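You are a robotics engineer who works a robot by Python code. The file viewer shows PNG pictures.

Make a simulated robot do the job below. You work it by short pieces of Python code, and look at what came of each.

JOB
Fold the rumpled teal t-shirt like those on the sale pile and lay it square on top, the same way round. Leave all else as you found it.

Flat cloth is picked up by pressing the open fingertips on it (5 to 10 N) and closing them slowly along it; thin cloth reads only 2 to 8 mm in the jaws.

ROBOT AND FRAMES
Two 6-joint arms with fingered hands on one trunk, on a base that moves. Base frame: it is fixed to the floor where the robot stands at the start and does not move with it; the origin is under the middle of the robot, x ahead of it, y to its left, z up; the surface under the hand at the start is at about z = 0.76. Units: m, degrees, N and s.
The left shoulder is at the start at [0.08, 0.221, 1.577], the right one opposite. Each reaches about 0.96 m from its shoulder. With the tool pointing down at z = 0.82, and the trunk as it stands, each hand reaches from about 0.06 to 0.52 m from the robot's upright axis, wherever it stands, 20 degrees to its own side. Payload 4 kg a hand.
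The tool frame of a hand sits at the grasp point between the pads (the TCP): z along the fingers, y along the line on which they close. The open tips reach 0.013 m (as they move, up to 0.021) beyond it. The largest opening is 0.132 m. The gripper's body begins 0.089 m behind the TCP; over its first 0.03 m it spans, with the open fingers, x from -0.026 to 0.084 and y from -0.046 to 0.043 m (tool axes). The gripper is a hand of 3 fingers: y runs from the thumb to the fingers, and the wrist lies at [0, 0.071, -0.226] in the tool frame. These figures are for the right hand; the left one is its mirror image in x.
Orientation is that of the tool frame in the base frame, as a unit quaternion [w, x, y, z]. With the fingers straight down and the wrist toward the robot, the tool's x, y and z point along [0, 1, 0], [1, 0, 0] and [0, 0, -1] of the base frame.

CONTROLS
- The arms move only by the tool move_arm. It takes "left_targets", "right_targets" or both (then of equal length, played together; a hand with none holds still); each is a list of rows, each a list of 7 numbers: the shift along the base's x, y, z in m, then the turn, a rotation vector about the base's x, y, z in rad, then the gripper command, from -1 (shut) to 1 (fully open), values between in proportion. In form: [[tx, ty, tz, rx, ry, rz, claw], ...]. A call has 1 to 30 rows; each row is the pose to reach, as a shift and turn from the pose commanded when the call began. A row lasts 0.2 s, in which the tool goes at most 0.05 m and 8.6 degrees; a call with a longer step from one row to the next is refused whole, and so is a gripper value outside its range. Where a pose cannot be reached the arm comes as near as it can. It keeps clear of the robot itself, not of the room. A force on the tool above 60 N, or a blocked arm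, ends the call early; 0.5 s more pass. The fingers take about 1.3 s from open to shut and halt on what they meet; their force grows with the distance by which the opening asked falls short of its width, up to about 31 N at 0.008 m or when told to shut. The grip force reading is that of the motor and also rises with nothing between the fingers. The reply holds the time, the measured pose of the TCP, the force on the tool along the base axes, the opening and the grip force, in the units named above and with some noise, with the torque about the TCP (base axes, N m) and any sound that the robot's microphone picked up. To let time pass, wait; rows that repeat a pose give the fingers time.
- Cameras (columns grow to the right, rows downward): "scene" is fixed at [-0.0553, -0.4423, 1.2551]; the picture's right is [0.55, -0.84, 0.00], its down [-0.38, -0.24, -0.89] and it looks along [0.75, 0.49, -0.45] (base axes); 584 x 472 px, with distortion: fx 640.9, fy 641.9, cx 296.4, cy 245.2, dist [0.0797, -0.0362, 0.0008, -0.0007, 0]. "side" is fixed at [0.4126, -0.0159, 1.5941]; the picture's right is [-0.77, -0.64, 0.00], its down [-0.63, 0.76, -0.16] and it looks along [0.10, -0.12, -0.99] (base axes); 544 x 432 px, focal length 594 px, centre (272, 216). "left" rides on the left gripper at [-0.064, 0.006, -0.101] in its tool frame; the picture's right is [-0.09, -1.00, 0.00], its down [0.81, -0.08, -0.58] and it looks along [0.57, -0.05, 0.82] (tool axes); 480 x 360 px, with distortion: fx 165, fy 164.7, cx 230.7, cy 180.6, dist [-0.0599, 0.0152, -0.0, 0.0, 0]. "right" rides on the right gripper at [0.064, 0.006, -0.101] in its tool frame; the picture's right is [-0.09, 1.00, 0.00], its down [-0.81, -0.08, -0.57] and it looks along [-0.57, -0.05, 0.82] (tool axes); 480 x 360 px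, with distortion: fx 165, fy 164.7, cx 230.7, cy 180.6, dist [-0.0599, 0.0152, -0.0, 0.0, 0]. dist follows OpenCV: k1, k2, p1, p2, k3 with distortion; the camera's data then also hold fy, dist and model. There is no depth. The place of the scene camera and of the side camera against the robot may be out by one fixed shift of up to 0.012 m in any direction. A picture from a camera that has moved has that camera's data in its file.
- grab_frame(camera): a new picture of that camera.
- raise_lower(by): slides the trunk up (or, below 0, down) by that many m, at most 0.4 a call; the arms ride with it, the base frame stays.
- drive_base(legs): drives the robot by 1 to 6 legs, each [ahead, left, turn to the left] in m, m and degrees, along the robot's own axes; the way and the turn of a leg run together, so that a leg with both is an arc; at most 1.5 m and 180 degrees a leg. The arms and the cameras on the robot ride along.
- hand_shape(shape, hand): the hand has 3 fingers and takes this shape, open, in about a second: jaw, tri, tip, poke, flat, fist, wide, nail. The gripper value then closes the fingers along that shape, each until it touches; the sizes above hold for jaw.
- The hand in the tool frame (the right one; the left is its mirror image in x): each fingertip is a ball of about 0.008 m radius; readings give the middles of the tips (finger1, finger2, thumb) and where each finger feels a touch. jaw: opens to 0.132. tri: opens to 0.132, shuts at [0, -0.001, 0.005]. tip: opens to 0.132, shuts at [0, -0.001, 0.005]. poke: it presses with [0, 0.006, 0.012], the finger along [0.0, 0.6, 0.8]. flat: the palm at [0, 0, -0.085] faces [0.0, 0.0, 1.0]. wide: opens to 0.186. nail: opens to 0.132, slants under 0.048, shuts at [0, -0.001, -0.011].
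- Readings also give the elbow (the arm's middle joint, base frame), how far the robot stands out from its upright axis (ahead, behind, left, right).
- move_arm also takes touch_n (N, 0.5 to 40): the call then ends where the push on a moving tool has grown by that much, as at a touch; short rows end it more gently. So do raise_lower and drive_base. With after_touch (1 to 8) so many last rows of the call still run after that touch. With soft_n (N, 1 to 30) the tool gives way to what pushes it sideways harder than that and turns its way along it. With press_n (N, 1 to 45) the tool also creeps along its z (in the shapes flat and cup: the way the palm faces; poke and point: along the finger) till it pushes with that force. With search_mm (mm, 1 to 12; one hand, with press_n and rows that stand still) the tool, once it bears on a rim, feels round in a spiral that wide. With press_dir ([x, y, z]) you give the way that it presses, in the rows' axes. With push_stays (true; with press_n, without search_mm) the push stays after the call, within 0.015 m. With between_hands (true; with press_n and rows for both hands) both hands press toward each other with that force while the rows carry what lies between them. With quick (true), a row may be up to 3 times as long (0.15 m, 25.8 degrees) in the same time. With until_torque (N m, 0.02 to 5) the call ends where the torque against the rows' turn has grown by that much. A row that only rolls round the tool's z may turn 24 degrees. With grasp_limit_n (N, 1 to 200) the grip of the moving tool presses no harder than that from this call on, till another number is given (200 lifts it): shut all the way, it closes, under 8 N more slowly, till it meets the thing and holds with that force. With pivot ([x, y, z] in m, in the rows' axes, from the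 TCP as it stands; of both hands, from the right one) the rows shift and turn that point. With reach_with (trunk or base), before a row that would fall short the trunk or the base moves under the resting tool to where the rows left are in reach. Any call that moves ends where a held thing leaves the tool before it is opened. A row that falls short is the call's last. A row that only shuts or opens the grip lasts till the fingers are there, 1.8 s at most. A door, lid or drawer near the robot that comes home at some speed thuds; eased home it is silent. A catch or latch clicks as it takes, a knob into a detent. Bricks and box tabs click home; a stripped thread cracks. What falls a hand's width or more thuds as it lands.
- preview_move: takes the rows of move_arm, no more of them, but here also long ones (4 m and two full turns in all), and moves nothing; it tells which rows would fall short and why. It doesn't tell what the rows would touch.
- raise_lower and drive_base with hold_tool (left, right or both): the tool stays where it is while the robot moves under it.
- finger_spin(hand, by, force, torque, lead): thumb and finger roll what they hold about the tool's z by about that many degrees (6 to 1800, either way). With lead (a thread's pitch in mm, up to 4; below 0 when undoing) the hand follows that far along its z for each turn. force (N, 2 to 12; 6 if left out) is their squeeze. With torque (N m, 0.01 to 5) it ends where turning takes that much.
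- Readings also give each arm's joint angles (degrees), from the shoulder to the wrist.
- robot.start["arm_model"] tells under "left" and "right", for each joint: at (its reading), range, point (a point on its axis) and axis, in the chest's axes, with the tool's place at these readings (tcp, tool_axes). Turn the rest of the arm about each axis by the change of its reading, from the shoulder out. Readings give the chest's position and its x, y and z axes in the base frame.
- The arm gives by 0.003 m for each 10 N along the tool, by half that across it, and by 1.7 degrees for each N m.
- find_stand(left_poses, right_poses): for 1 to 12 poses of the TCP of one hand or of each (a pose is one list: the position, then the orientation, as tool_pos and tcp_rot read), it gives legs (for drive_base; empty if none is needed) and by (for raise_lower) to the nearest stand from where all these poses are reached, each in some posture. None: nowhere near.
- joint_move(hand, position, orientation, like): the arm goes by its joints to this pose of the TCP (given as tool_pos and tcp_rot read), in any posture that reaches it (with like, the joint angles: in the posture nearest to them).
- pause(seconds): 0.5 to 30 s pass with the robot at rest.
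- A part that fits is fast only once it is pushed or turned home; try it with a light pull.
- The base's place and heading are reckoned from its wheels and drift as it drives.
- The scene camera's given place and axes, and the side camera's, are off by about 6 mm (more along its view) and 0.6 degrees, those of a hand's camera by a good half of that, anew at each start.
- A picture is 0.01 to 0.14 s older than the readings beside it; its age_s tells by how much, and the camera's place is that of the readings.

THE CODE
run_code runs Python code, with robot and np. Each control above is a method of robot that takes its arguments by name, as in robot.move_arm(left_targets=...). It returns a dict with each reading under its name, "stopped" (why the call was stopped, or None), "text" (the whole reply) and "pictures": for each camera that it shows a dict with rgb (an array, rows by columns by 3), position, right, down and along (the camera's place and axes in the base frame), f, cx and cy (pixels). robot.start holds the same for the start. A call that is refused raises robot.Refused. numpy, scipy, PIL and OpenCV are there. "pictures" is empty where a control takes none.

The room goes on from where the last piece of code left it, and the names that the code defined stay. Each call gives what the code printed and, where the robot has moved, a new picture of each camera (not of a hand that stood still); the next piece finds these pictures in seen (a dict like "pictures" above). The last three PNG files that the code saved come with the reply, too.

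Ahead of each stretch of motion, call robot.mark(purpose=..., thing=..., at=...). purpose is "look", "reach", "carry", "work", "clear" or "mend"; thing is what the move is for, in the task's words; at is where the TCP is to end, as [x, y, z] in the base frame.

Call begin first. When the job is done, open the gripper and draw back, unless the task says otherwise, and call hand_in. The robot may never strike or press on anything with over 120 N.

Request:
begin()

```text
The code runs in /workdir/runs/start0.
time: 0.0
left_tool_pos: [0.5533, 0.1239, 0.9169]
left_tcp_rot: [0.0, 0.707, 0.707, -0.001]
left_force: [0.2, -0.6, 0.2]
left_moment: [0.02, -0.03, -0.01]
left_grip_width: 0.1317
left_finger_force: 0.0
left_shape: jaw
left_fingertips: [[-0.0121, 0.0745, 0.0051], [0.0124, 0.0742, 0.0048], [-0.0001, -0.0743, 0.0037]]
left_joint angles: [-10.1, 32.6, 0.0, 40.2, 7.0, -112.1, 10.5]
left_elbow: [0.3106, 0.1815, 1.2809]
right_tool_pos: [0.4802, -0.3028, 0.8835]
right_tcp_rot: [-0.001, 0.707, 0.708, -0.001]
right_force: [0.0, -0.1, -0.2]
right_moment: [0.0, 0.0, -0.02]
right_grip_width: 0.1321
right_finger_force: 0.0
right_shape: jaw
right_fingertips: [[0.0124, 0.0739, 0.0049], [-0.0124, 0.0739, 0.0054], [-0.0005, -0.0746, 0.004]]
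right_joint angles: [9.8, 18.1, 0.0, 57.4, -6.9, -114.8, -10.5]
right_elbow: [0.2294, -0.2483, 1.2332]
trunk travel left (down, up): [-0.83, 0.01]
robot x, y, heading: [0.0049, 0.001, 0.3]
stands out: [0.684, 0.29, 0.303, 0.347]
chest position: [0.0044, -0.0009, 1.5786]
chest axes: [[1.0, 0.0, -0.0029], [0.0, 1.0, 0.0005], [0.0029, -0.0005, 1.0]]
at 0 s; pictures: scene, right, left, side
```

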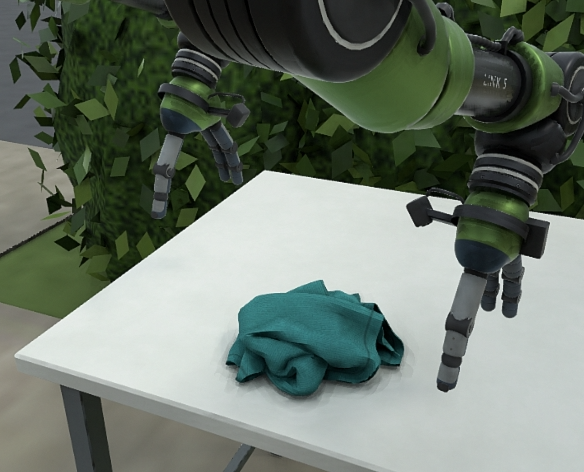

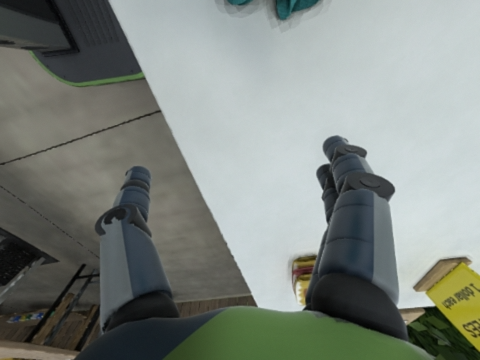

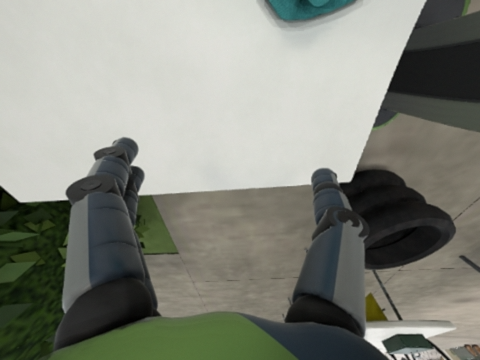

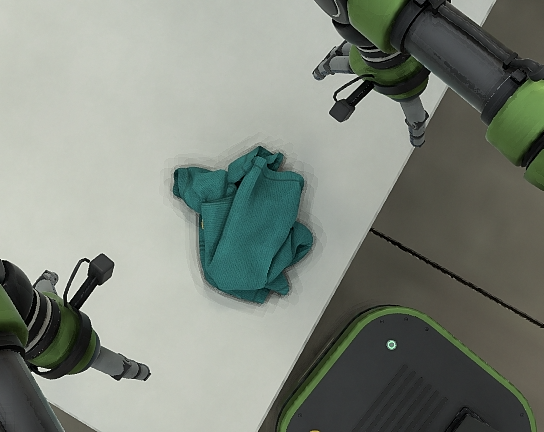

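```python
import numpy as np, cv2, json
from PIL import Image
s=robot.start
print(s.keys())
for k,v in s['pictures'].items():
    print(k,{a:(b if a!='rgb' else b.shape) for a,b in v.items()})
print(s['arm_model'])
print([m for m in dir(robot) if not m.startswith('_')])
def sv(name,img,scale=2,crop=None):
    if crop: img=img[crop[1]:crop[3],crop[0]:crop[2]]
    Image.fromarray(img).resize((int(img.shape[1]*scale),int(img.shape[0]*scale)),Image.LANCZOS).save(name)
P=s['pictures']
sv('a.png',P['right']['rgb'],3)
sv('b.png',P['side']['rgb'],5,(150,120,340,320))
sv('c.png',P['scene']['rgb'],5,(200,260,430,420))
```

```text
dict_keys(['stopped', 'text', 'time', 'left_tool_pos', 'left_tcp_rot', 'left_force', 'left_moment', 'left_grip_width', 'left_finger_force', 'left_shape', 'left_fingertips', 'left_joint angles', 'left_elbow', 'right_tool_pos', 'right_tcp_rot', 'right_force', 'right_moment', 'right_grip_width', 'right_finger_force', 'right_shape', 'right_fingertips', 'right_joint angles', 'right_elbow', 'trunk travel left (down, up)', 'robot x, y, heading', 'stands out', 'chest position', 'chest axes', 'pictures', 'arm_model'])
scene {'position': array([-0.0553, -0.4423,  1.2551]), 'right': array([ 0.5451, -0.8384,  0.    ]), 'down': array([-0.3762, -0.2446, -0.8937]), 'along': array([ 0.7493,  0.4871, -0.4487]), 'f': 640.9, 'cx': 296.4, 'cy': 245.2, 'fy': 641.9, 'dist': array([ 0.0797, -0.0362,  0.0008, -0.0007,  0.    ]), 'model': 'radial', 'age_s': 0.045, 'rgb': (472, 584, 3)}
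right {'position': array([ 0.4866, -0.2388,  0.985 ]), 'right': array([ 9.956e-01, -9.390e-02, -6.000e-04]), 'down': array([-0.0765, -0.8145,  0.575 ]), 'along': array([-0.0545, -0.5724, -0.8181]), 'f': 165.0, 'cx': 230.7, 'cy': 180.6, 'fy': 164.7, 'dist': array([-0.0599,  0.0152, -0.    ,  0.    ,  0.    ]), 'model': 'radial', 'age_s': 0.05, 'rgb': (360, 480, 3)}
left {'position': array([0.5583, 0.0586, 1.0189]), 'right': array([-0.9956, -0.0937,  0.0013]), 'down': array([-0.0759,  0.8134,  0.5767]), 'along': array([-0.0551,  0.574 , -0.8169]), 'f': 165.0, 'cx': 230.7, 'cy': 180.6, 'fy': 164.7, 'dist': array([-0.0599,  0.0152, -0.    ,  0.    ,  0.    ]), 'model': 'radial', 'age_s': 0.057, 'rgb': (360, 480, 3)}
side {'position': array([ 0.4126, -0.0159,  1.5941]), 'right': array([-0.7707, -0.6372,  0.    ]), 'down': array([-0.6295,  0.7614, -0.1552]), 'along': array([ 0.0989, -0.1196, -0.9879]), 'f': 593.5, 'cx': 272.0, 'cy': 216.0, 'age_s': 0.047, 'rgb': (432, 544, 3)}
{'left': {'at': [-10.15, 32.59, 0.0, 40.18, 6.99, -112.07, 10.47], 'range': [[-107.0, 107.0], [-66.0, 124.0], [0.0, 0.0], [2.0, 147.0], [-164.0, 164.0], [-115.0, 115.0], [-172.0, 172.0]], 'point': [[0.0751, 0.2216, 0.1039], [0.0754, 0.2216, 0.0003], [0.1353, 0.2109, -0.0944], [0.3065, 0.1802, -0.2946], [0.3986, 0.1637, -0.3629], [0.6174, 0.1246, -0.4312], [0.5727, 0.1246, -0.485]], 'axis': [[-0.0029, 0.0005, 1.0], [-0.1762, -0.9844, 0.0], [0.0, 0.0, 0.0], [-0.1762, -0.9844, 0.0], [-0.9411, 0.1684, 0.2933], [-0.1398, -0.9833, 0.1162], [0.6391, 0.0001, 0.7692]], 'slides': [False, False, False, False, False, False, False], 'tcp': [0.5478, 0.1245, -0.6571], 'tool_axes': [[0.0, 1.0, -0.0001], [1.0, 0.0, 0.0049], [0.0049, -0.0001, -1.0]]}, 'right': {'at': [9.8, 18.12, 0.0, 57.42, -6.92, -114.85, -10.46], 'range':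 [[-107.0, 107.0], [-66.0, 124.0], [0.0, 0.0], [2.0, 147.0], [-164.0, 164.0], [-115.0, 115.0], [-172.0, 172.0]], 'point': [[0.0751, -0.22, 0.1041], [0.0754, -0.2201, 0.0005], [0.1102, -0.2261, -0.1064], [0.2268, -0.2462, -0.3437], [0.3221, -0.2627, -0.4075], [0.5442, -0.301, -0.4649], [0.4994, -0.301, -0.5188]], 'axis': [[0.0029, -0.0005, -1.0], [-0.1702, -0.9854, 0.0], [0.0, 0.0, 0.0], [-0.1702, -0.9854, 0.0], [0.9549, -0.1649, -0.2469], [-0.1396, -0.9833, 0.1167], [-0.6391, -0.0005, -0.7691]], 'slides': [False, False, False, False, False, False, False], 'tcp': [0.4746, -0.3012, -0.6909], 'tool_axes': [[-0.0001, 1.0, -0.0006], [1.0, 0.0001, 0.0048], [0.0048, -0.0006, -1.0]]}}
['Refused', 'start']
at 0 s; pictures: a.png, b.png, c.png
```

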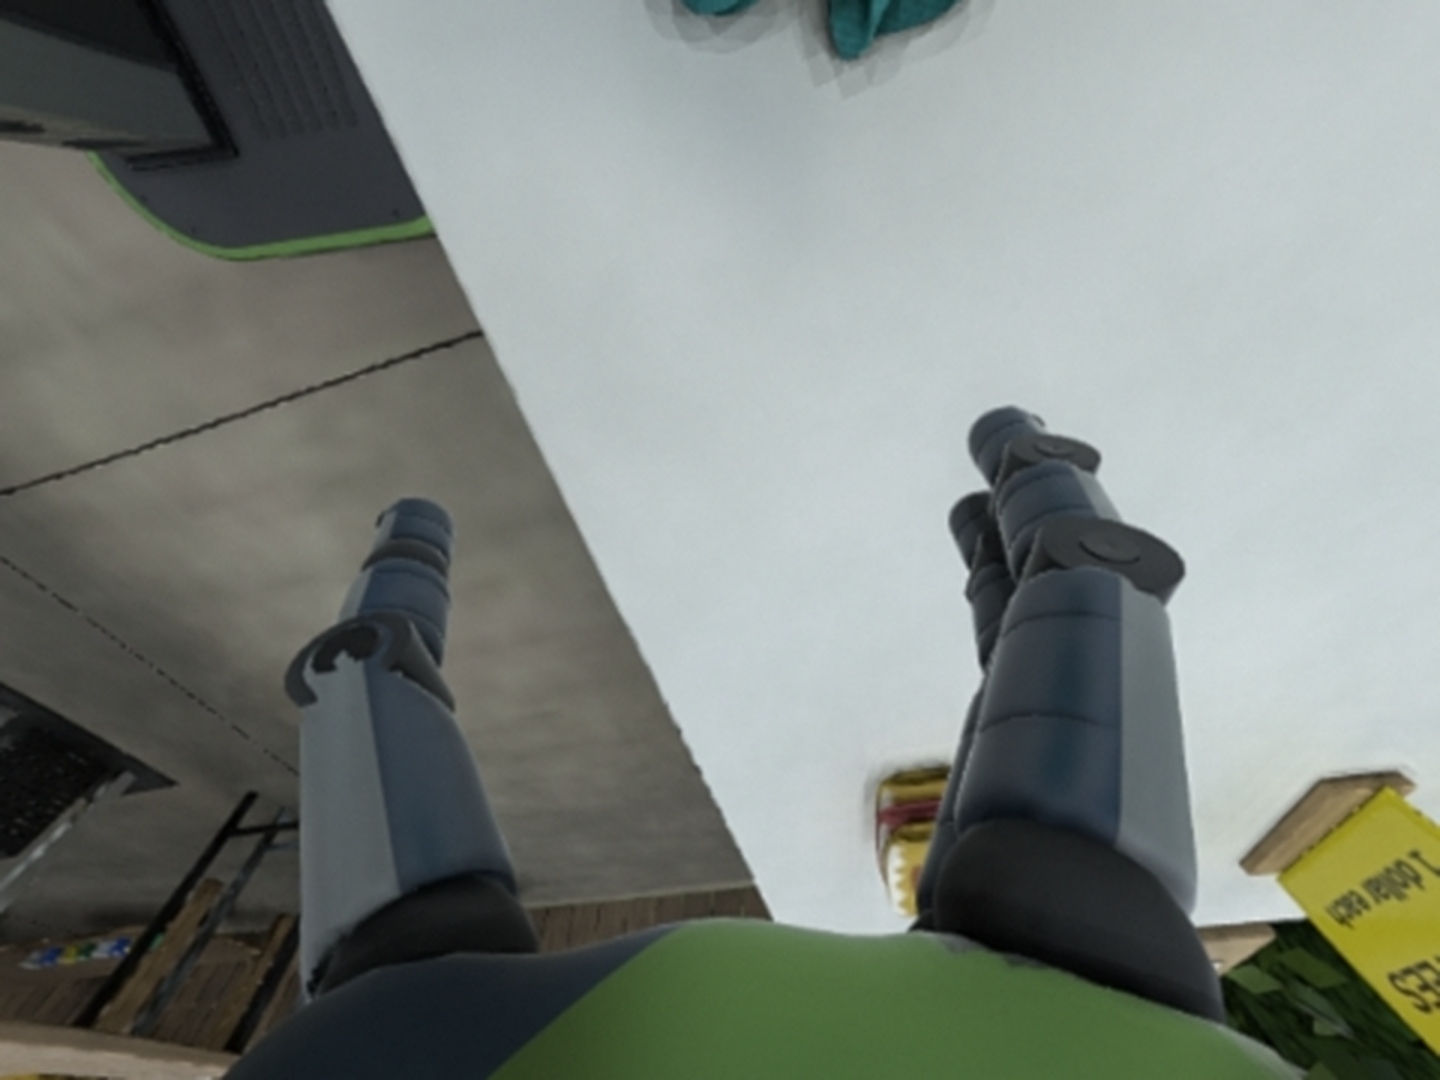

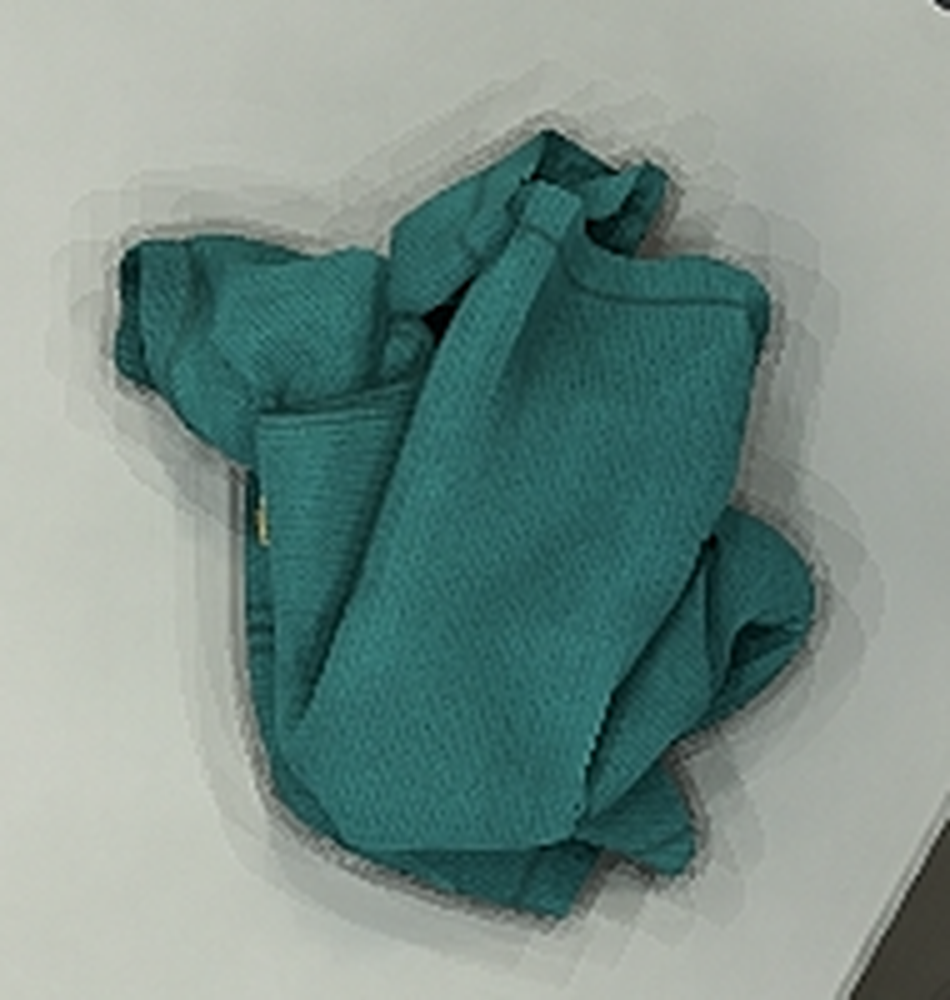

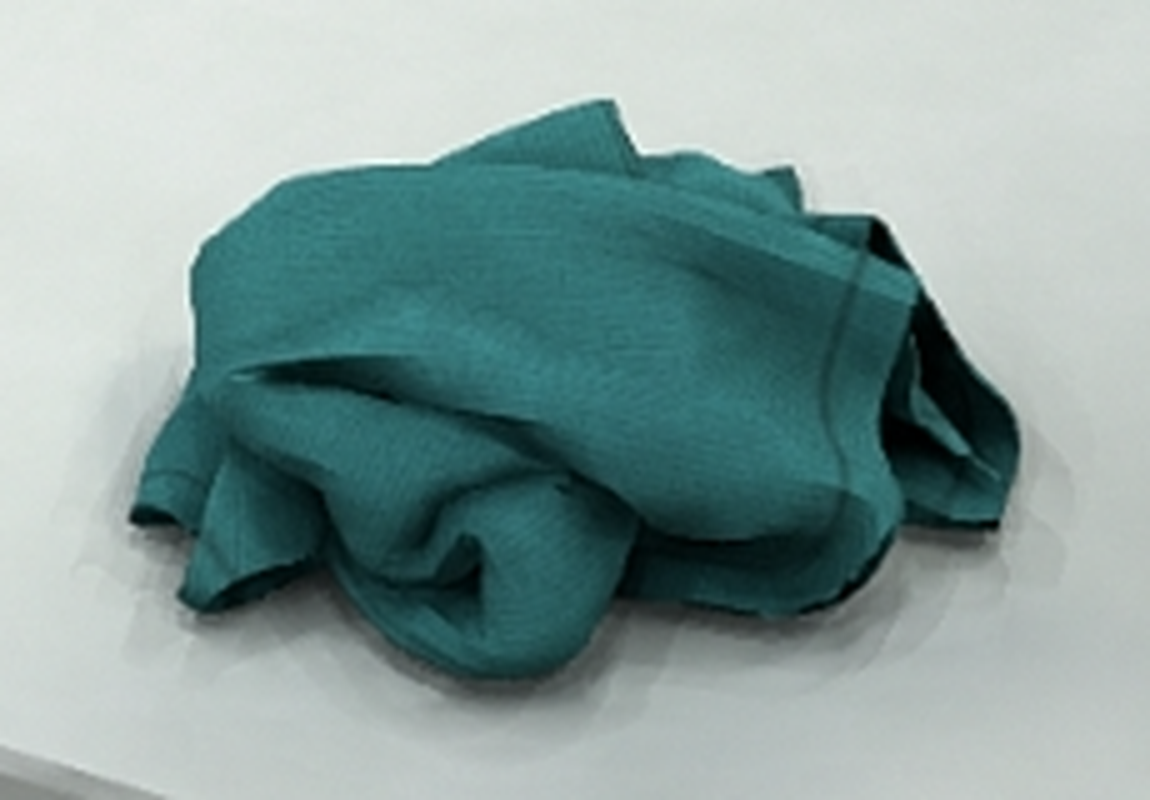

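```python
from scipy.spatial.transform import Rotation as R
from PIL import ImageDraw
ZT=0.76
def Kd(c):
    K=np.array([[c['f'],0,c['cx']],[0,c.get('fy',c['f']),c['cy']],[0,0,1.]])
    return K,np.array(c.get('dist',np.zeros(5)),float)
def Rm(c): return np.array([c['right'],c['down'],c['along']],float)
def proj(c,p):
    p=np.atleast_2d(np.array(p,float)); q=(p-np.array(c['position']))@Rm(c).T
    K,d=Kd(c); z=np.maximum(q[:,2],1e-6); x=q[:,0]/z; y=q[:,1]/z; r2=x*x+y*y
    k=1+d[0]*r2+d[1]*r2**2+d[4]*r2**3
    xd=x*k+2*d[2]*x*y+d[3]*(r2+2*x*x); yd=y*k+d[2]*(r2+2*y*y)+2*d[3]*x*y
    uv=np.c_[K[0,0]*xd+K[0,2],K[1,1]*yd+K[1,2]]
    lim=6 if c['f']<300 else 0.8
    uv[(q[:,2]<=0)|(r2>lim)]=-1e4
    return uv
def ray(c,u,v):
    K,d=Kd(c)
    n=cv2.undistortPointsIter(np.array([[[u,v]]],float),K,d,None,None,(cv2.TERM_CRITERIA_COUNT|cv2.TERM_CRITERIA_EPS,100,1e-9))[0,0]
    r=np.array([n[0],n[1],1.])@Rm(c); return r/np.linalg.norm(r)
def hit(c,u,v,z=None):
    z=ZT if z is None else z
    r=ray(c,u,v); o=np.array(c['position']); return o+r*(z-o[2])/r[2]
def tri(*obs):
    A=np.zeros((3,3)); b=np.zeros(3); L=[]
    for c,u,v in obs:
        r=ray(c,u,v); o=np.array(c['position']); M=np.eye(3)-np.outer(r,r); A+=M; b+=M@o; L.append((M,o))
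    p=np.linalg.solve(A,b); return p.round(4),[round(float(np.linalg.norm(M@(p-o))),4) for M,o in L]
def ortho(c,xr,yr,z=None,ppm=1000,grid=0.1,name=None):
    z=ZT if z is None else z
    H=int((xr[1]-xr[0])*ppm); W=int((yr[1]-yr[0])*ppm)
    X,Y=np.meshgrid(xr[1]-np.arange(H)/ppm,yr[1]-np.arange(W)/ppm,indexing='ij')
    uv=proj(c,np.c_[X.ravel(),Y.ravel(),np.full(X.size,z)]).astype(np.float32)
    im=cv2.remap(c['rgb'],uv[:,0].reshape(H,W),uv[:,1].reshape(H,W),cv2.INTER_CUBIC)
    I=Image.fromarray(im); D=ImageDraw.Draw(I)
    if grid:
        for x in np.arange(np.ceil(xr[0]/grid)*grid,xr[1],grid):
            r=(xr[1]-x)*ppm; D.text((2,r-5),'%.2f'%x,fill=(255,0,0))
            for y in np.arange(np.ceil(yr[0]/grid)*grid,yr[1],grid):
                q=(yr[1]-y)*ppm; D.line([q-4,r,q+4,r],fill=(255,0,0)); D.line([q,r-4,q,r+4],fill=(255,0,0))
        for y in np.arange(np.ceil(yr[0]/grid)*grid,yr[1],grid):
            D.text(((yr[1]-y)*ppm-12,2),'%.2f'%y,fill=(255,0,0))
    if name: I.save(name)
    return I
ortho(P['side'],(0,1.3),(-0.8,0.6),ppm=700,name='a.png')
ortho(P['scene'],(0,1.3),(-0.8,0.6),ppm=700,name='b.png')
ortho(P['right'],(0,1.5),(-1.5,0.2),ppm=600,name='c.png')
print(hit(P['scene'],15,355),hit(P['scene'],266,170),hit(P['scene'],584,221),hit(P['scene'],330,470))
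print(hit(P['side'],495,0),hit(P['side'],258,432))
print(hit(P['left'],352,180),hit(P['left'],20,201))
```

```text
[0.31719007 0.22563078 0.76      ] [1.04898011 0.35685975 0.76      ] [ 1.14244126 -0.29333631  0.76      ] [ 0.36711035 -0.20819724  0.76      ]
[ 0.44700698 -0.5855621   0.76      ] [0.32313334 0.12189699 0.76      ]
[0.30231439 0.21683002 0.76      ] [1.0064514  0.34029838 0.76      ]
at 0 s; pictures: a.png, b.png, c.png
```

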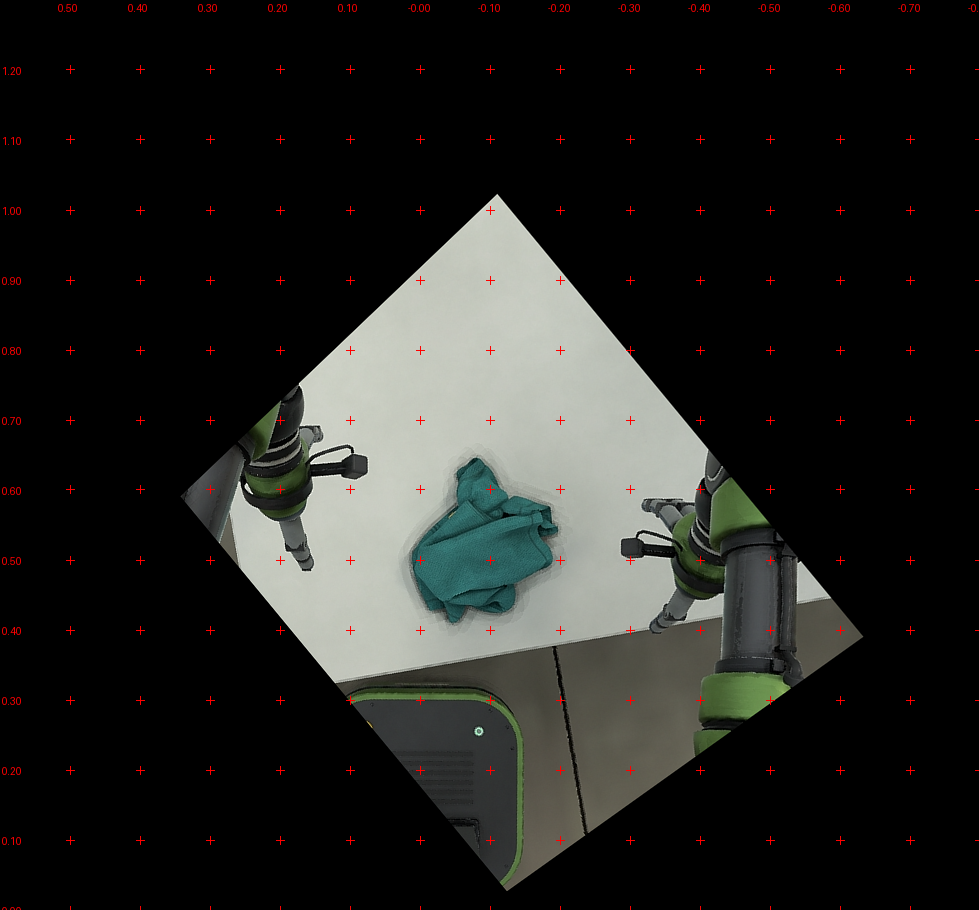

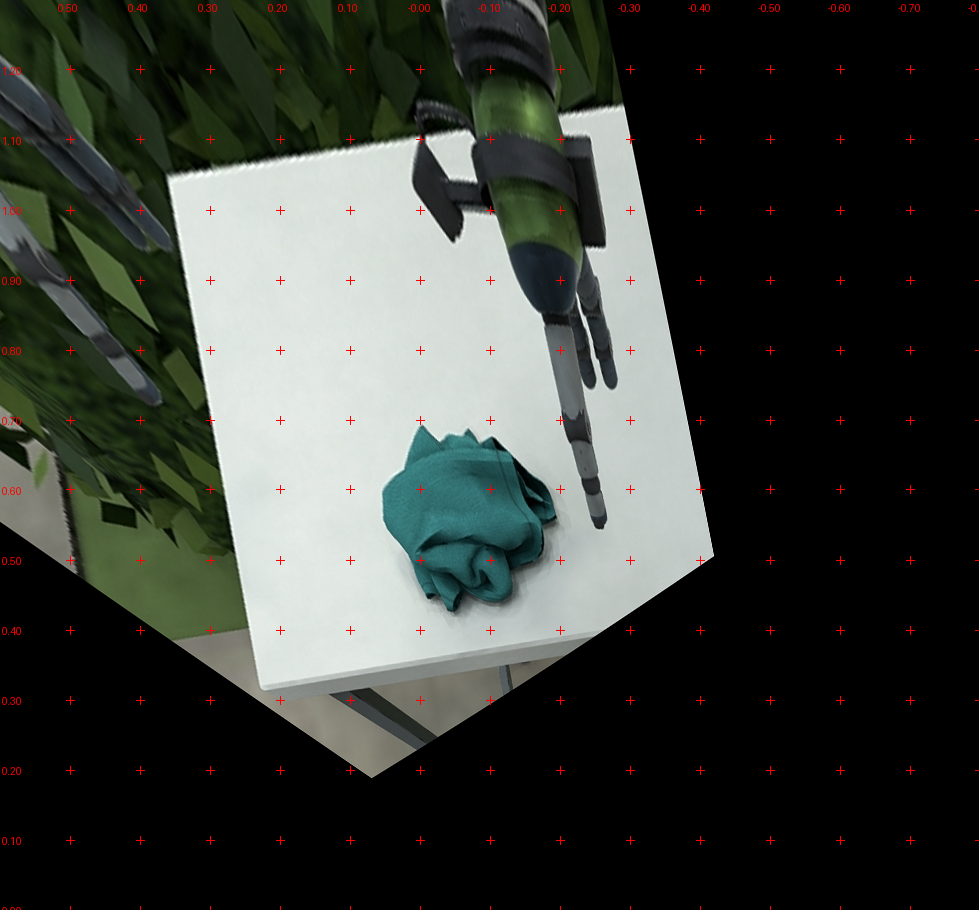

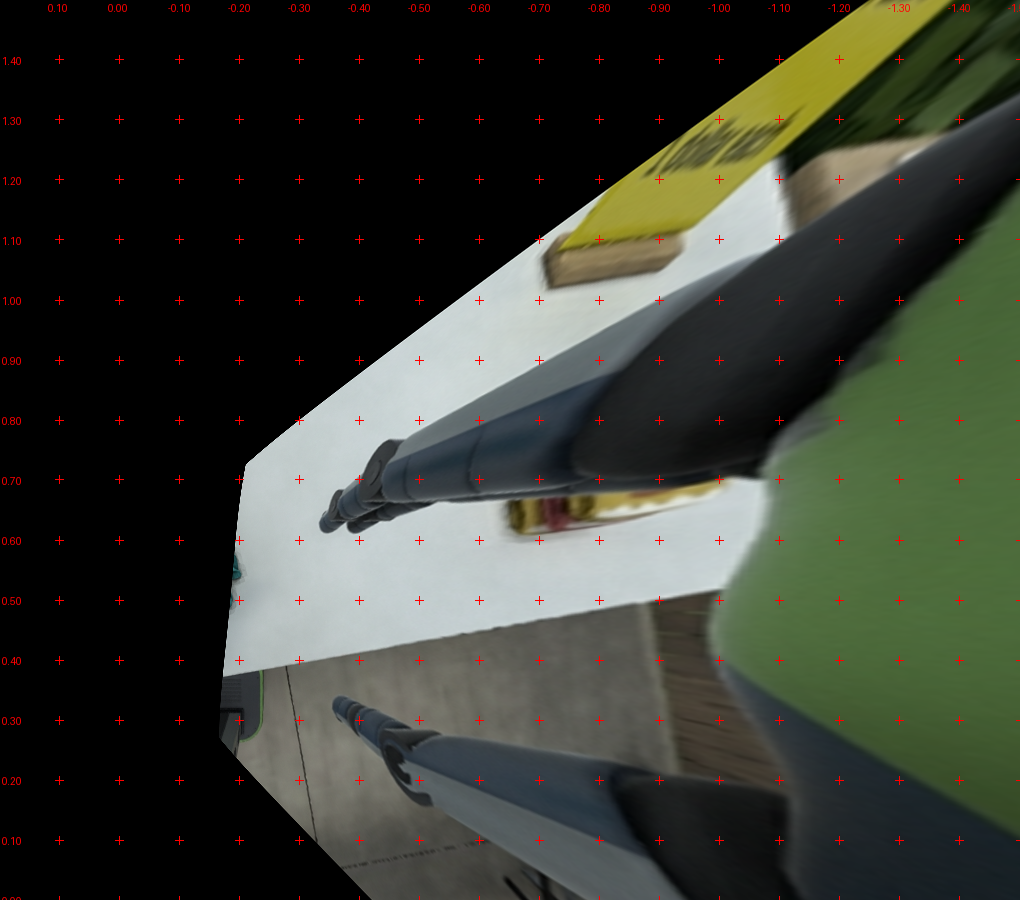

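```python
from scipy.optimize import least_squares
AM=s['arm_model']; last=s
def q2R(q): return R.from_quat([q[1],q[2],q[3],q[0]])
def R2q(r): q=r.as_quat(); return [q[3],q[0],q[1],q[2]]
R0=R.from_matrix(np.array([[0,1,0],[1,0,0],[0,0,-1.]]).T)
def ori(yaw=0,pitch=0,roll=0,spin=0):
    # yaw about base z; pitch>0 tilts the fingers forward; roll>0 tilts them left; spin about the fingers (ccw seen from above)
    return R.from_euler('z',yaw,degrees=True)*R.from_euler('y',-pitch,degrees=True)*R.from_euler('x',roll,degrees=True)*R.from_euler('z',spin,degrees=True)*R0
def fk(h,q,pts=False):
    m=AM[h]; Rr=np.eye(3); t=np.zeros(3); L=[]
    for i in range(7):
        a=np.array(m['axis'][i]); p=np.array(m['point'][i])
        L.append(Rr@p+t)
        if np.linalg.norm(a)<0.5: continue
        Ri=R.from_rotvec(a/np.linalg.norm(a)*np.radians(q[i]-m['at'][i])).as_matrix()
        t=Rr@(p-Ri@p)+t; Rr=Rr@Ri
    P_=Rr@np.array(m['tcp'])+t; M=Rr@np.array(m['tool_axes']).T
    return (P_,M,L) if pts else (P_,M)
IDX=[0,1,3,4,5,6]
def chest(r=None):
    r=r or last
    return np.array(r['chest position']),np.array(r['chest axes']).T
def ik(h,p,r,ch=None,q0=None):
    cp,cR=ch or chest()
    pl=cR.T@(np.array(p)-cp); Ml=cR.T@r.as_matrix()
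    rg=np.array(AM[h]['range'])[IDX]
    q0=np.array(q0 if q0 is not None else last[h+'_joint angles'],float)
    def f(x):
        q=np.zeros(7); q[IDX]=x; P_,M=fk(h,q)
        return np.r_[(P_-pl)*1000,R.from_matrix(M@Ml.T).as_rotvec()*200]
    o=least_squares(f,np.clip(q0[IDX],rg[:,0]+.01,rg[:,1]-.01),bounds=(rg[:,0],rg[:,1]),max_nfev=60)
    q=np.zeros(7); q[IDX]=o.x
    return q.round(0),round(float(np.linalg.norm(o.fun)),1)
def mkch(x,y,hd,z): return np.array([x,y,z]),R.from_euler('z',hd,degrees=True).as_matrix()
for zc in (1.578,1.45,1.35,1.25,1.15):
    print(zc,[(x,ik('right',[x,-0.2,0.77],ori(),mkch(0,0,0,zc))[1]) for x in (0.3,0.4,0.5,0.6,0.7,0.8)])
for p,o in [([0.6,-0.62,0.98],ori(-20,30,0)),([0.62,-0.66,0.98],ori(-30,30,0)),([0.65,-0.68,0.98],ori(-30,35,0,30))]:
    print(ik('right',p,o))
```

```text
1.578 [(0.3, 0.0), (0.4, 0.0), (0.5, 31.8), (0.6, 81.3), (0.7, 136.1), (0.8, 196.2)]
1.45 [(0.3, 24.9), (0.4, 26.7), (0.5, 3.3), (0.6, 19.1), (0.7, 75.0), (0.8, 135.4)]
1.35 [(0.3, 69.7), (0.4, 79.9), (0.5, 76.1), (0.6, 15.6), (0.7, 39.3), (0.8, 100.0)]
1.25 [(0.3, 108.2), (0.4, 123.5), (0.5, 126.8), (0.6, 47.7), (0.7, 12.7), (0.8, 74.4)]
1.15 [(0.3, 149.6), (0.4, 164.1), (0.5, 170.8), (0.6, 162.7), (0.7, 21.8), (0.8, 57.8)]
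(array([ 39.,  43.,   0.,  33.,  -3., -85., -18.]), 0.0)
(array([ 40.,  54.,   0.,  12.,  -2., -73.,  -9.]), 16.5)
(array([ 37.,  53.,   0.,  12., -21., -61., -21.]), 24.5)
at 0 s; pictures: none, as the robot has not moved
```

```python
def ikb(h,p,r,ch=None):
    best=None
    sg=1 if h=='right' else -1
    for q0 in ([10,30,0,50,0,-100,0],[10,30,0,50,40*sg,-80,-90*sg],[10,30,0,50,-40*sg,-80,90*sg],[10,30,0,50,-40*sg,-80,-90*sg],[10,30,0,50,40*sg,-80,90*sg],[10,30,0,50,0,-40,160],[10,30,0,50,0,-40,-160]):
        o=ik(h,p,r,ch,q0)
        if best is None or o[1]<best[1]-0.01: best=o
        if o[1]<0.1: break
    return best
for zc in (1.578,1.45,1.35):
  for sp in (-135,-90,-45,45,90):
    print(zc,sp,[(x,ikb('right',[x,-0.2,0.77],ori(spin=sp),mkch(0,0,0,zc))[1]) for x in (0.3,0.4,0.5,0.6,0.7,0.8)],ikb('right',[0.5,-0.2,0.77],ori(spin=sp),mkch(0,0,0,zc))[0])
```

```text
1.578 -135 [(0.3, 0.0), (0.4, 0.0), (0.5, 0.0), (0.6, 27.3), (0.7, 85.6), (0.8, 149.6)] [  5.  12.   0.  44.  51. -39.  94.]
1.578 -90 [(0.3, 0.0), (0.4, 0.0), (0.5, 1.4), (0.6, 51.1), (0.7, 107.2), (0.8, 169.0)] [   7.   30.    0.   12. -132.   59. -129.]
1.578 -45 [(0.3, 0.0), (0.4, 0.0), (0.5, 23.0), (0.6, 72.4), (0.7, 127.5), (0.8, 188.0)] [  3.  32.   0.  12.  26. -74.  28.]
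1.578 45 [(0.3, 0.0), (0.4, 0.0), (0.5, 24.8), (0.6, 73.9), (0.7, 128.7), (0.8, 189.0)] [ -8.  33.   0.  12. -23. -75. -25.]
1.578 90 [(0.3, 0.0), (0.4, 0.0), (0.5, 4.4), (0.6, 53.4), (0.7, 109.0), (0.8, 170.4)] [-12.  31.   0.  12. -46. -61. -49.]
1.45 -135 [(0.3, 0.0), (0.4, 0.0), (0.5, 0.0), (0.6, 0.0), (0.7, 9.8), (0.8, 75.2)] [  5.   0.   0.  82.  35. -59. 119.]
1.45 -90 [(0.3, 0.0), (0.4, 0.0), (0.5, 0.0), (0.6, 0.0), (0.7, 38.8), (0.8, 101.1)] [  7.   9.   0.  72.  40. -88.  79.]
1.45 -45 [(0.3, 0.0), (0.4, 0.0), (0.5, 0.0), (0.6, 8.5), (0.7, 64.4), (0.8, 125.2)] [   4.   17.    0.   60.   27. -108.   43.]
1.45 45 [(0.3, 5.6), (0.4, 1.6), (0.5, 0.0), (0.6, 10.2), (0.7, 65.9), (0.8, 126.5)] [  -8.   18.    0.   59.  -24. -110.  -38.]
1.45 90 [(0.3, 0.0), (0.4, 0.0), (0.5, 0.0), (0.6, 0.0), (0.7, 41.1), (0.8, 102.9)] [-12.  10.   0.  71. -39. -91. -75.]
1.35 -135 [(0.3, 0.0), (0.4, 0.0), (0.5, 0.0), (0.6, 0.0), (0.7, 0.0), (0.8, 31.4)] [  5.  -1.   0. 101.  31. -74. 129.]
1.35 -90 [(0.3, 0.0), (0.4, 0.0), (0.5, 0.0), (0.6, 0.0), (0.7, 0.0), (0.8, 61.3)] [   7.    7.    0.   91.   41. -101.   90.]
1.35 -45 [(0.3, 36.5), (0.4, 41.9), (0.5, 34.5), (0.6, 0.1), (0.7, 27.7), (0.8, 88.6)] [   3.   11.    0.   84.   30. -115.   54.]
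1.35 45 [(0.3, 48.1), (0.4, 51.6), (0.5, 42.9), (0.6, 5.3), (0.7, 29.3), (0.8, 90.0)] [  -7.   10.    0.   84.  -27. -115.  -49.]
1.35 90 [(0.3, 0.0), (0.4, 0.0), (0.5, 0.0), (0.6, 0.0), (0.7, 2.0), (0.8, 63.4)] [ -12.    8.    0.   90.  -40. -104.  -86.]
at 0 s; pictures: none, as the robot has not moved
```

```python
c0=P['right']; r0=q2R(s['right_tcp_rot']); p0=np.array(s['right_tool_pos'])
CAM={}
for h in ('left','right'):
    c=P[h]; r=q2R(s[h+'_tcp_rot']); p=np.array(s[h+'_tool_pos'])
    CAM[h]=(r.inv().apply(np.array(c['position'])-p),r.inv().apply(Rm(c)))
def vcam(h,p,r):
    c=dict(P[h]); c['position']=np.array(p)+r.apply(CAM[h][0]); M=r.apply(CAM[h][1]); c['right'],c['down'],c['along']=M; return c
pile=np.array([[0.61,-0.66,0.8],[0.85,-0.62,0.8],[0.89,-0.86,0.8],[0.65,-0.9,0.8]])
for p,o in [([0.60,-0.70,1.03],ori(-35,20,0)),([0.60,-0.72,1.03],ori(-35,20,0,-30)),([0.58,-0.74,1.03],ori(-35,20,0,-60)),([0.58,-0.72,1.03],ori(-35,25,0,-45)),([0.58,-0.74,1.03],ori(-35,20,-10,-45)),([0.56,-0.74,1.0],ori(-30,25,0,-45))]:
    c=vcam('right',p,o)
    print(ikb('right',p,o),c['position'].round(2),proj(c,pile).round(0).tolist())
```

```text
(array([ 43.,  59.,   0.,  12.,  -3., -85.,  -7.]), 29.6) [ 0.61 -0.63  1.13] [[174.0, 92.0], [266.0, -60.0], [331.0, 73.0], [262.0, 158.0]]
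(array([ 47.,  59.,   0.,  12.,  15., -83.,  12.]), 38.0) [ 0.63 -0.68  1.14] [[167.0, 120.0], [170.0, -67.0], [311.0, 2.0], [281.0, 134.0]]
(array([  51.,   58.,    0.,   12., -148.,   78., -151.]), 31.3) [ 0.61 -0.73  1.15] [[172.0, 140.0], [101.0, -5.0], [243.0, -60.0], [284.0, 95.0]]
(array([  50.,   58.,    0.,   12., -155.,   80., -162.]), 15.3) [ 0.61 -0.69  1.14] [[168.0, 133.0], [132.0, -29.0], [274.0, -16.0], [281.0, 118.0]]
(array([ 47.,  59.,   0.,  12.,  16., -78.,  27.]), 27.8) [ 0.63 -0.7   1.13] [[141.0, 114.0], [19.0, -187.0], [258.0, -100.0], [265.0, 93.0]]
(array([ 52.,  56.,   0.,  12.,  23., -78.,  11.]), 30.8) [ 0.58 -0.71  1.11] [[156.0, 116.0], [124.0, -86.0], [288.0, -37.0], [284.0, 114.0]]
at 0 s; pictures: none, as the robot has not moved
```

```python
rng=np.random.default_rng(0)
res=[]
cp,cR=chest()
rg=np.array(AM['right']['range'])
for i in range(60000):
    q=np.array([rng.uniform(25,65),rng.uniform(30,75),0,rng.uniform(14,50),rng.uniform(-60,60),rng.uniform(-108,-50),rng.uniform(-70,70)])
    p,M=fk('right',q) if i<15000 else (None,None)
    if p is None: break
    p=cp+cR@p; r=R.from_matrix(cR@M)
    if not 0.93<p[2]<1.15: continue
    c=vcam('right',p,r); uv=proj(c,pile)
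    if uv[:,1].min()<10 or uv[:,1].max()>150 or uv[:,0].min()<40 or uv[:,0].max()>440: continue
    a=cv2.contourArea(uv.astype(np.float32)); res.append((a,q,p,r,uv,c['position']))
res.sort(key=lambda t:-t[0])
for a,q,p,r,uv,cp_ in res[:8]: print(int(a),q.round(0),p.round(3),cp_.round(2),r.apply([0,0,1]).round(2),np.degrees((r*R0.inv()).as_rotvec()).round(0),uv.round(0).tolist())
```

```text
13589 [ 50.  39.   0.  43.  30. -88.  16.] [ 0.568 -0.672  1.008] [ 0.57 -0.63  1.12] [ 0.5  -0.26 -0.82] [  8. -37. -76.] [[190.0, 147.0], [167.0, 10.0], [283.0, 24.0], [295.0, 134.0]]
13138 [ 32.  48.   0.  46. -26. -82. -48.] [ 0.704 -0.639  1.128] [ 0.63 -0.56  1.18] [ 0.56 -0.2  -0.8 ] [-20. -31.  25.] [[66.0, 14.0], [218.0, 43.0], [202.0, 134.0], [113.0, 144.0]]
12612 [  62.   41.    0.   26.   54. -104.    2.] [ 0.502 -0.616  1.006] [ 0.47 -0.64  1.12] [ 0.72  0.18 -0.68] [ 44. -28. -82.] [[276.0, 144.0], [256.0, 52.0], [367.0, 20.0], [410.0, 119.0]]
12514 [ 63.  49.   0.  23.  37. -77.  -9.] [ 0.51  -0.798  1.042] [ 0.49 -0.75  1.15] [ 0.68 -0.36 -0.64] [ 10. -53. -72.] [[99.0, 141.0], [82.0, 21.0], [202.0, 47.0], [221.0, 136.0]]
12300 [ 30.  31.   0.  37. -60. -53. -21.] [ 0.622 -0.643  0.957] [ 0.54 -0.56  0.98] [ 0.6  -0.46 -0.65] [-43. -26.  38.] [[171.0, 14.0], [316.0, 76.0], [239.0, 136.0], [147.0, 134.0]]
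11517 [  50.   53.    0.   31.   35. -104.   28.] [ 0.581 -0.663  1.097] [ 0.6  -0.66  1.22] [ 0.37 -0.03 -0.93] [ 14. -19. -82.] [[224.0, 139.0], [207.0, 27.0], [315.0, 14.0], [320.0, 125.0]]
11285 [ 52.  56.   0.  16. -19. -70. -55.] [ 0.513 -0.772  1.029] [ 0.46 -0.7   1.11] [ 0.45 -0.1  -0.89] [ -9. -26.  12.] [[232.0, 11.0], [342.0, 15.0], [306.0, 128.0], [232.0, 148.0]]
10912 [ 44.  53.   0.  38. -15. -82. -58.] [ 0.631 -0.719  1.124] [ 0.56 -0.65  1.19] [ 0.56 -0.06 -0.82] [-10. -33.  20.] [[123.0, 24.0], [244.0, 41.0], [229.0, 134.0], [150.0, 150.0]]
at 0 s; pictures: none, as the robot has not moved
```

```python
from scipy.spatial.transform import Slerp
CMD={h:[np.array(s[h+'_tool_pos']),q2R(s[h+'_tcp_rot']),1.0] for h in ('left','right')}
def sync(r=None,hs=('left','right')):
    r=r or last
    for h in hs: CMD[h][0]=np.array(r[h+'_tool_pos']); CMD[h][1]=q2R(r[h+'_tcp_rot'])
def show(r,hs=('left','right')):
    print('t',r['time'],'stopped:',r['stopped'])
    for h in hs:
        print(' ',h,r[h+'_tool_pos'],'F',r[h+'_force'],'w',r[h+'_grip_width'],'gf',r[h+'_finger_force'],'q',r[h+'_joint angles'])
    extra=[l for l in r['text'].split('\n') if not l.startswith(('left_','right_','time','chest','trunk','robot x','stands'))]
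    if extra: print('  ',extra)
def plan(L=None,Rr=None,step=0.04,dang=7.5,smooth=0,ns=None):
    W={h:w for h,w in (('left',L),('right',Rr)) if w is not None}
    n=len(next(iter(W.values()))); seq={h:[tuple(CMD[h])] for h in W}
    for i in range(n):
        N=1; T={}
        for h in W:
            p0,r0,g0=seq[h][-1]; w=W[h][i] or (None,None,None)
            p=p0 if w[0] is None else np.array(w[0],float); r=r0 if w[1] is None else w[1]; g=g0 if w[2] is None else w[2]
            T[h]=(p0,r0,g0,p,r,g)
            st=step[i] if np.ndim(step) else step
            N=max(N,int(np.ceil(np.linalg.norm(p-p0)/st-1e-6)),int(np.ceil(np.degrees((r*r0.inv()).magnitude())/dang-1e-6)))
        if ns and ns[i]: N=max(N,ns[i])
        for h in W:
            p0,r0,g0,p,r,g=T[h]; dv=(r*r0.inv()).as_rotvec()
            for k in range(1,N+1): seq[h].append((p0+(p-p0)*k/N,R.from_rotvec(dv*k/N)*r0,g0+(g-g0)*k/N))
    for h in W:
        for _ in range(smooth):
            S=seq[h]; seq[h]=[S[0]]+[((S[k-1][0]+2*S[k][0]+S[k+1][0])/4,S[k][1],S[k][2]) for k in range(1,len(S)-1)]+[S[-1]]
    return {h:seq[h][1:] for h in W}
def rows(sq):
    return {h+'_targets':[[float(v) for v in np.r_[p-CMD[h][0],(r*CMD[h][1].inv()).as_rotvec(),np.clip(g,-1,1)]] for p,r,g in S] for h,S in sq.items()}
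def play(sq,quiet=False,**kw):
    global last
    n=len(next(iter(sq.values())))
    for a in range(0,n,30):
        part={h:S[a:a+30] for h,S in sq.items()}
        r=robot.move_arm(**rows(part),**kw); last=r
        for h,S in part.items():
            CMD[h]=[np.array(S[-1][0]),S[-1][1],S[-1][2]]
            err=np.linalg.norm(np.array(r[h+'_tool_pos'])-CMD[h][0])
            if r['stopped'] or err>0.006 or 'press_n' in kw:
                if not quiet: print('  [%s off by %.4f]'%(h,err))
                sync(r,(h,))
        if r['stopped']: break
    if not quiet: show(r,tuple(sq))
    return r
def go(L=None,Rr=None,step=0.04,dang=7.5,smooth=0,ns=None,**kw): return play(plan(L,Rr,step,dang,smooth,ns),**kw)
def prev(sq):
    n=len(next(iter(sq.values()))); idx=np.unique(np.linspace(0,n-1,min(n,30)).round().astype(int))
    r=robot.preview_move(**rows({h:[S[i] for i in idx] for h,S in sq.items()})); print(n,'rows;',r['text'] if isinstance(r,dict) else r)
oL=R.from_rotvec(np.radians([8,-37,-76]))*R0
sq=plan(Rr=[([0.568,-0.672,1.015],oL,1)])
prev(sq)
robot.mark(purpose='look',thing='sale pile',at=[0.568,-0.672,1.015])
r=play(sq)
c=robot.grab_frame(camera='right'); print(c.keys())
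c=c['pictures']['right']; PILE1=c
sv('a.png',c['rgb'],3)
ortho(c,(0.45,1.05),(-1.1,-0.5),z=0.81,ppm=1600,name='b.png')
```

```text
12 rows; every row is in reach
right fingertips at the last pose, as now bent (base frame): [[0.586, -0.738, 1.044], [0.566, -0.744, 1.033], [0.561, -0.602, 0.986]]
t 3.0 stopped: None
  right [0.5668, -0.6714, 1.0165] F [0.2, -0.5, -0.2] w 0.1321 gf 0.0 q [50.5, 36.5, 0.0, 48.0, 30.6, -90.7, 17.3]
   ["right joints allow a turn about the tool's z of: [140.0, -190.0]"]
dict_keys(['stopped', 'text', 'taken', 'pictures'])
at 3 s; pictures: scene, right, side, a.png, b.png
```

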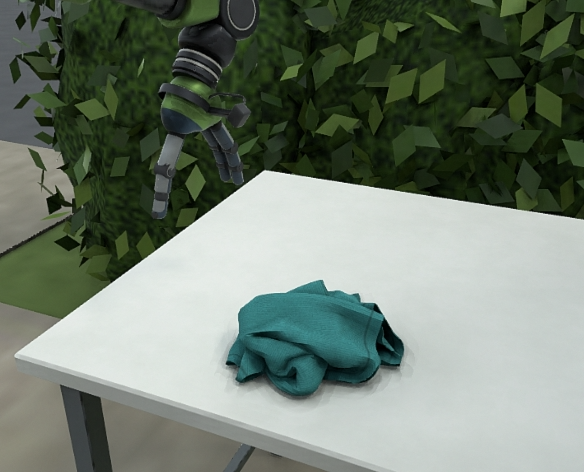

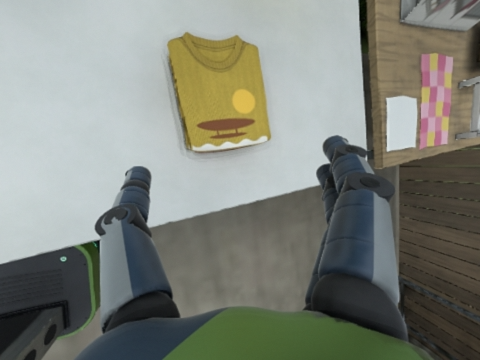

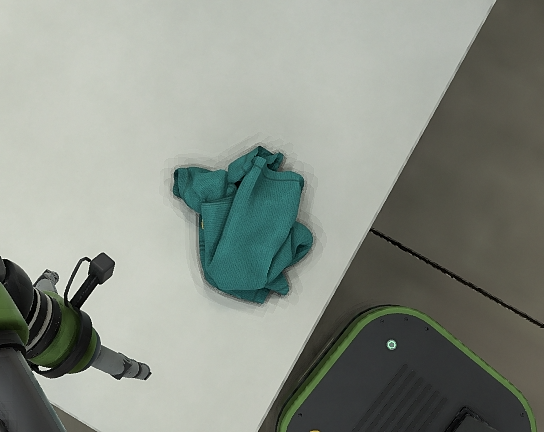

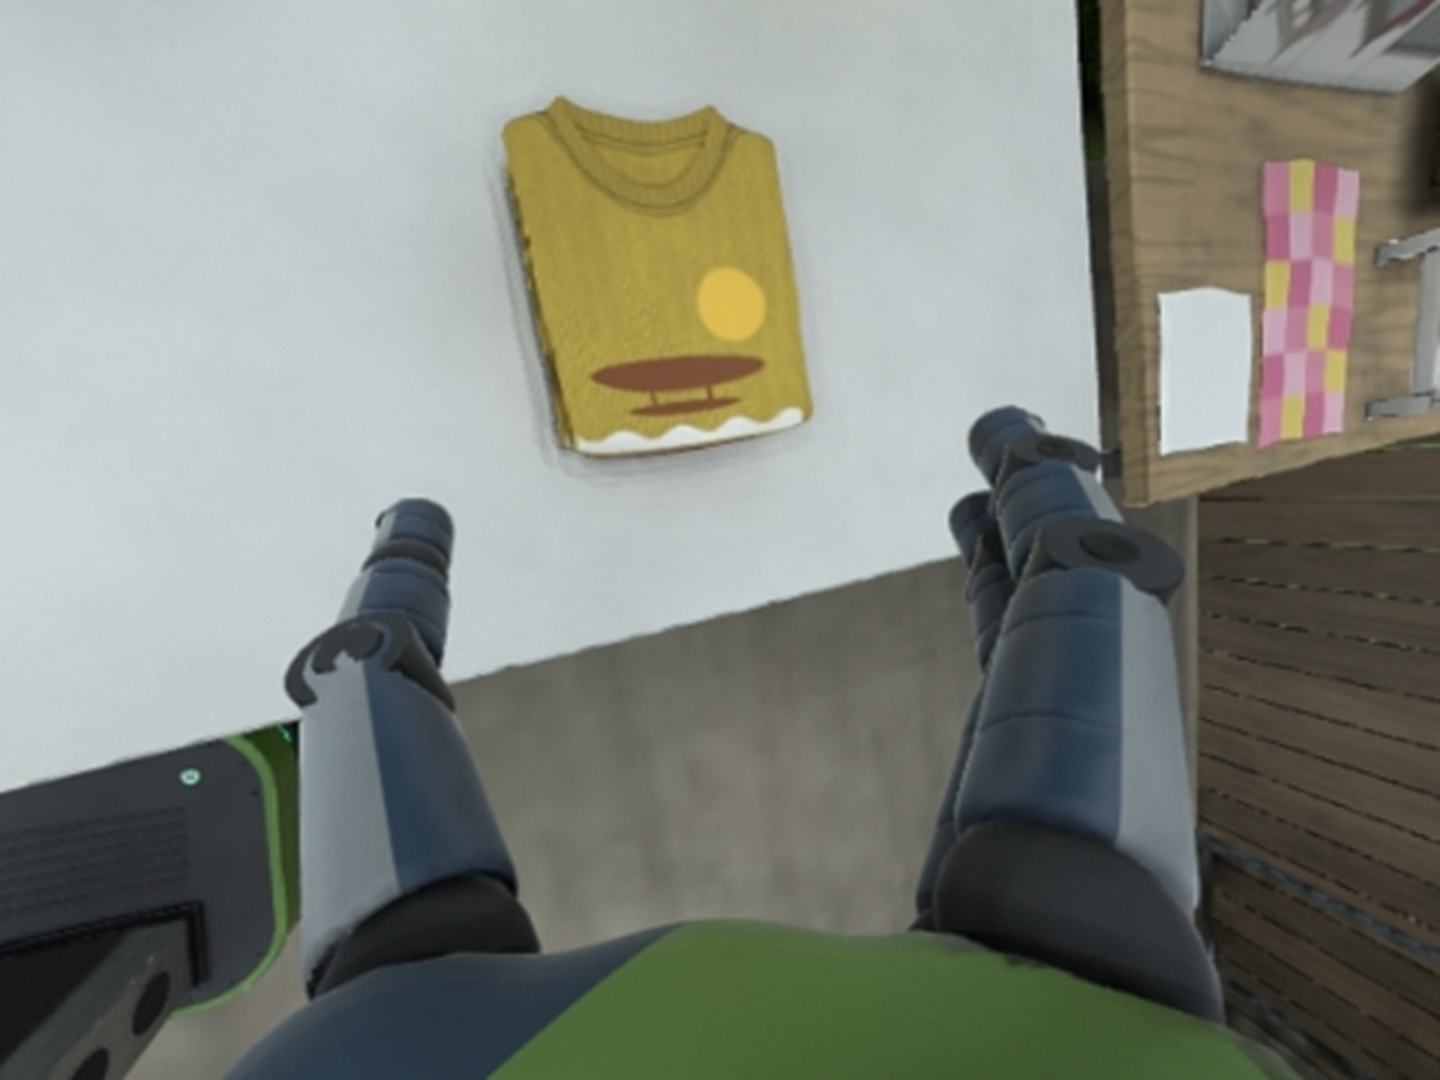

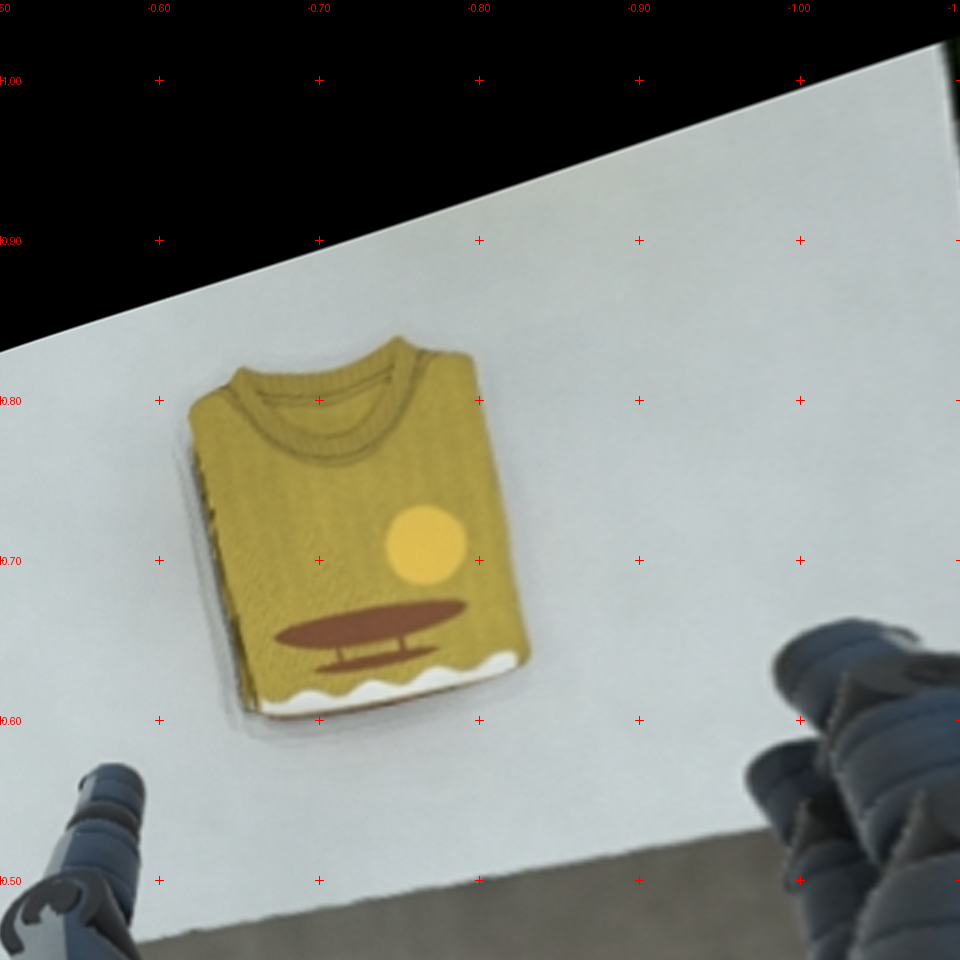

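```python
sv('a.png',P['right']['rgb'],16,(280,245,330,315))
sv('b.png',PILE1['rgb'],7,(150,20,290,170))
ims=[robot.grab_frame(camera='side')['pictures']['side'] for _ in range(6)]
def avg(cam,n=6):
    L=[robot.grab_frame(camera=cam)['pictures'][cam] for _ in range(n)]
    c=dict(L[-1]); c['rgb']=np.mean([l['rgb'] for l in L],0).round().astype(np.uint8); return c
def enh(img,g=1.8): return np.clip(img.astype(float)*g,0,255).astype(np.uint8)
cs=avg('side'); cc=avg('scene')
sv('c.png',enh(cs['rgb']),6,(160,135,325,315))
print(tri((P['right'],297,280),(PILE1,193,149)))
```

```text
(array([ 0.6056, -0.6653,  0.809 ]), [0.0007, 0.0007])
at 3 s; pictures: a.png, b.png, c.png
```

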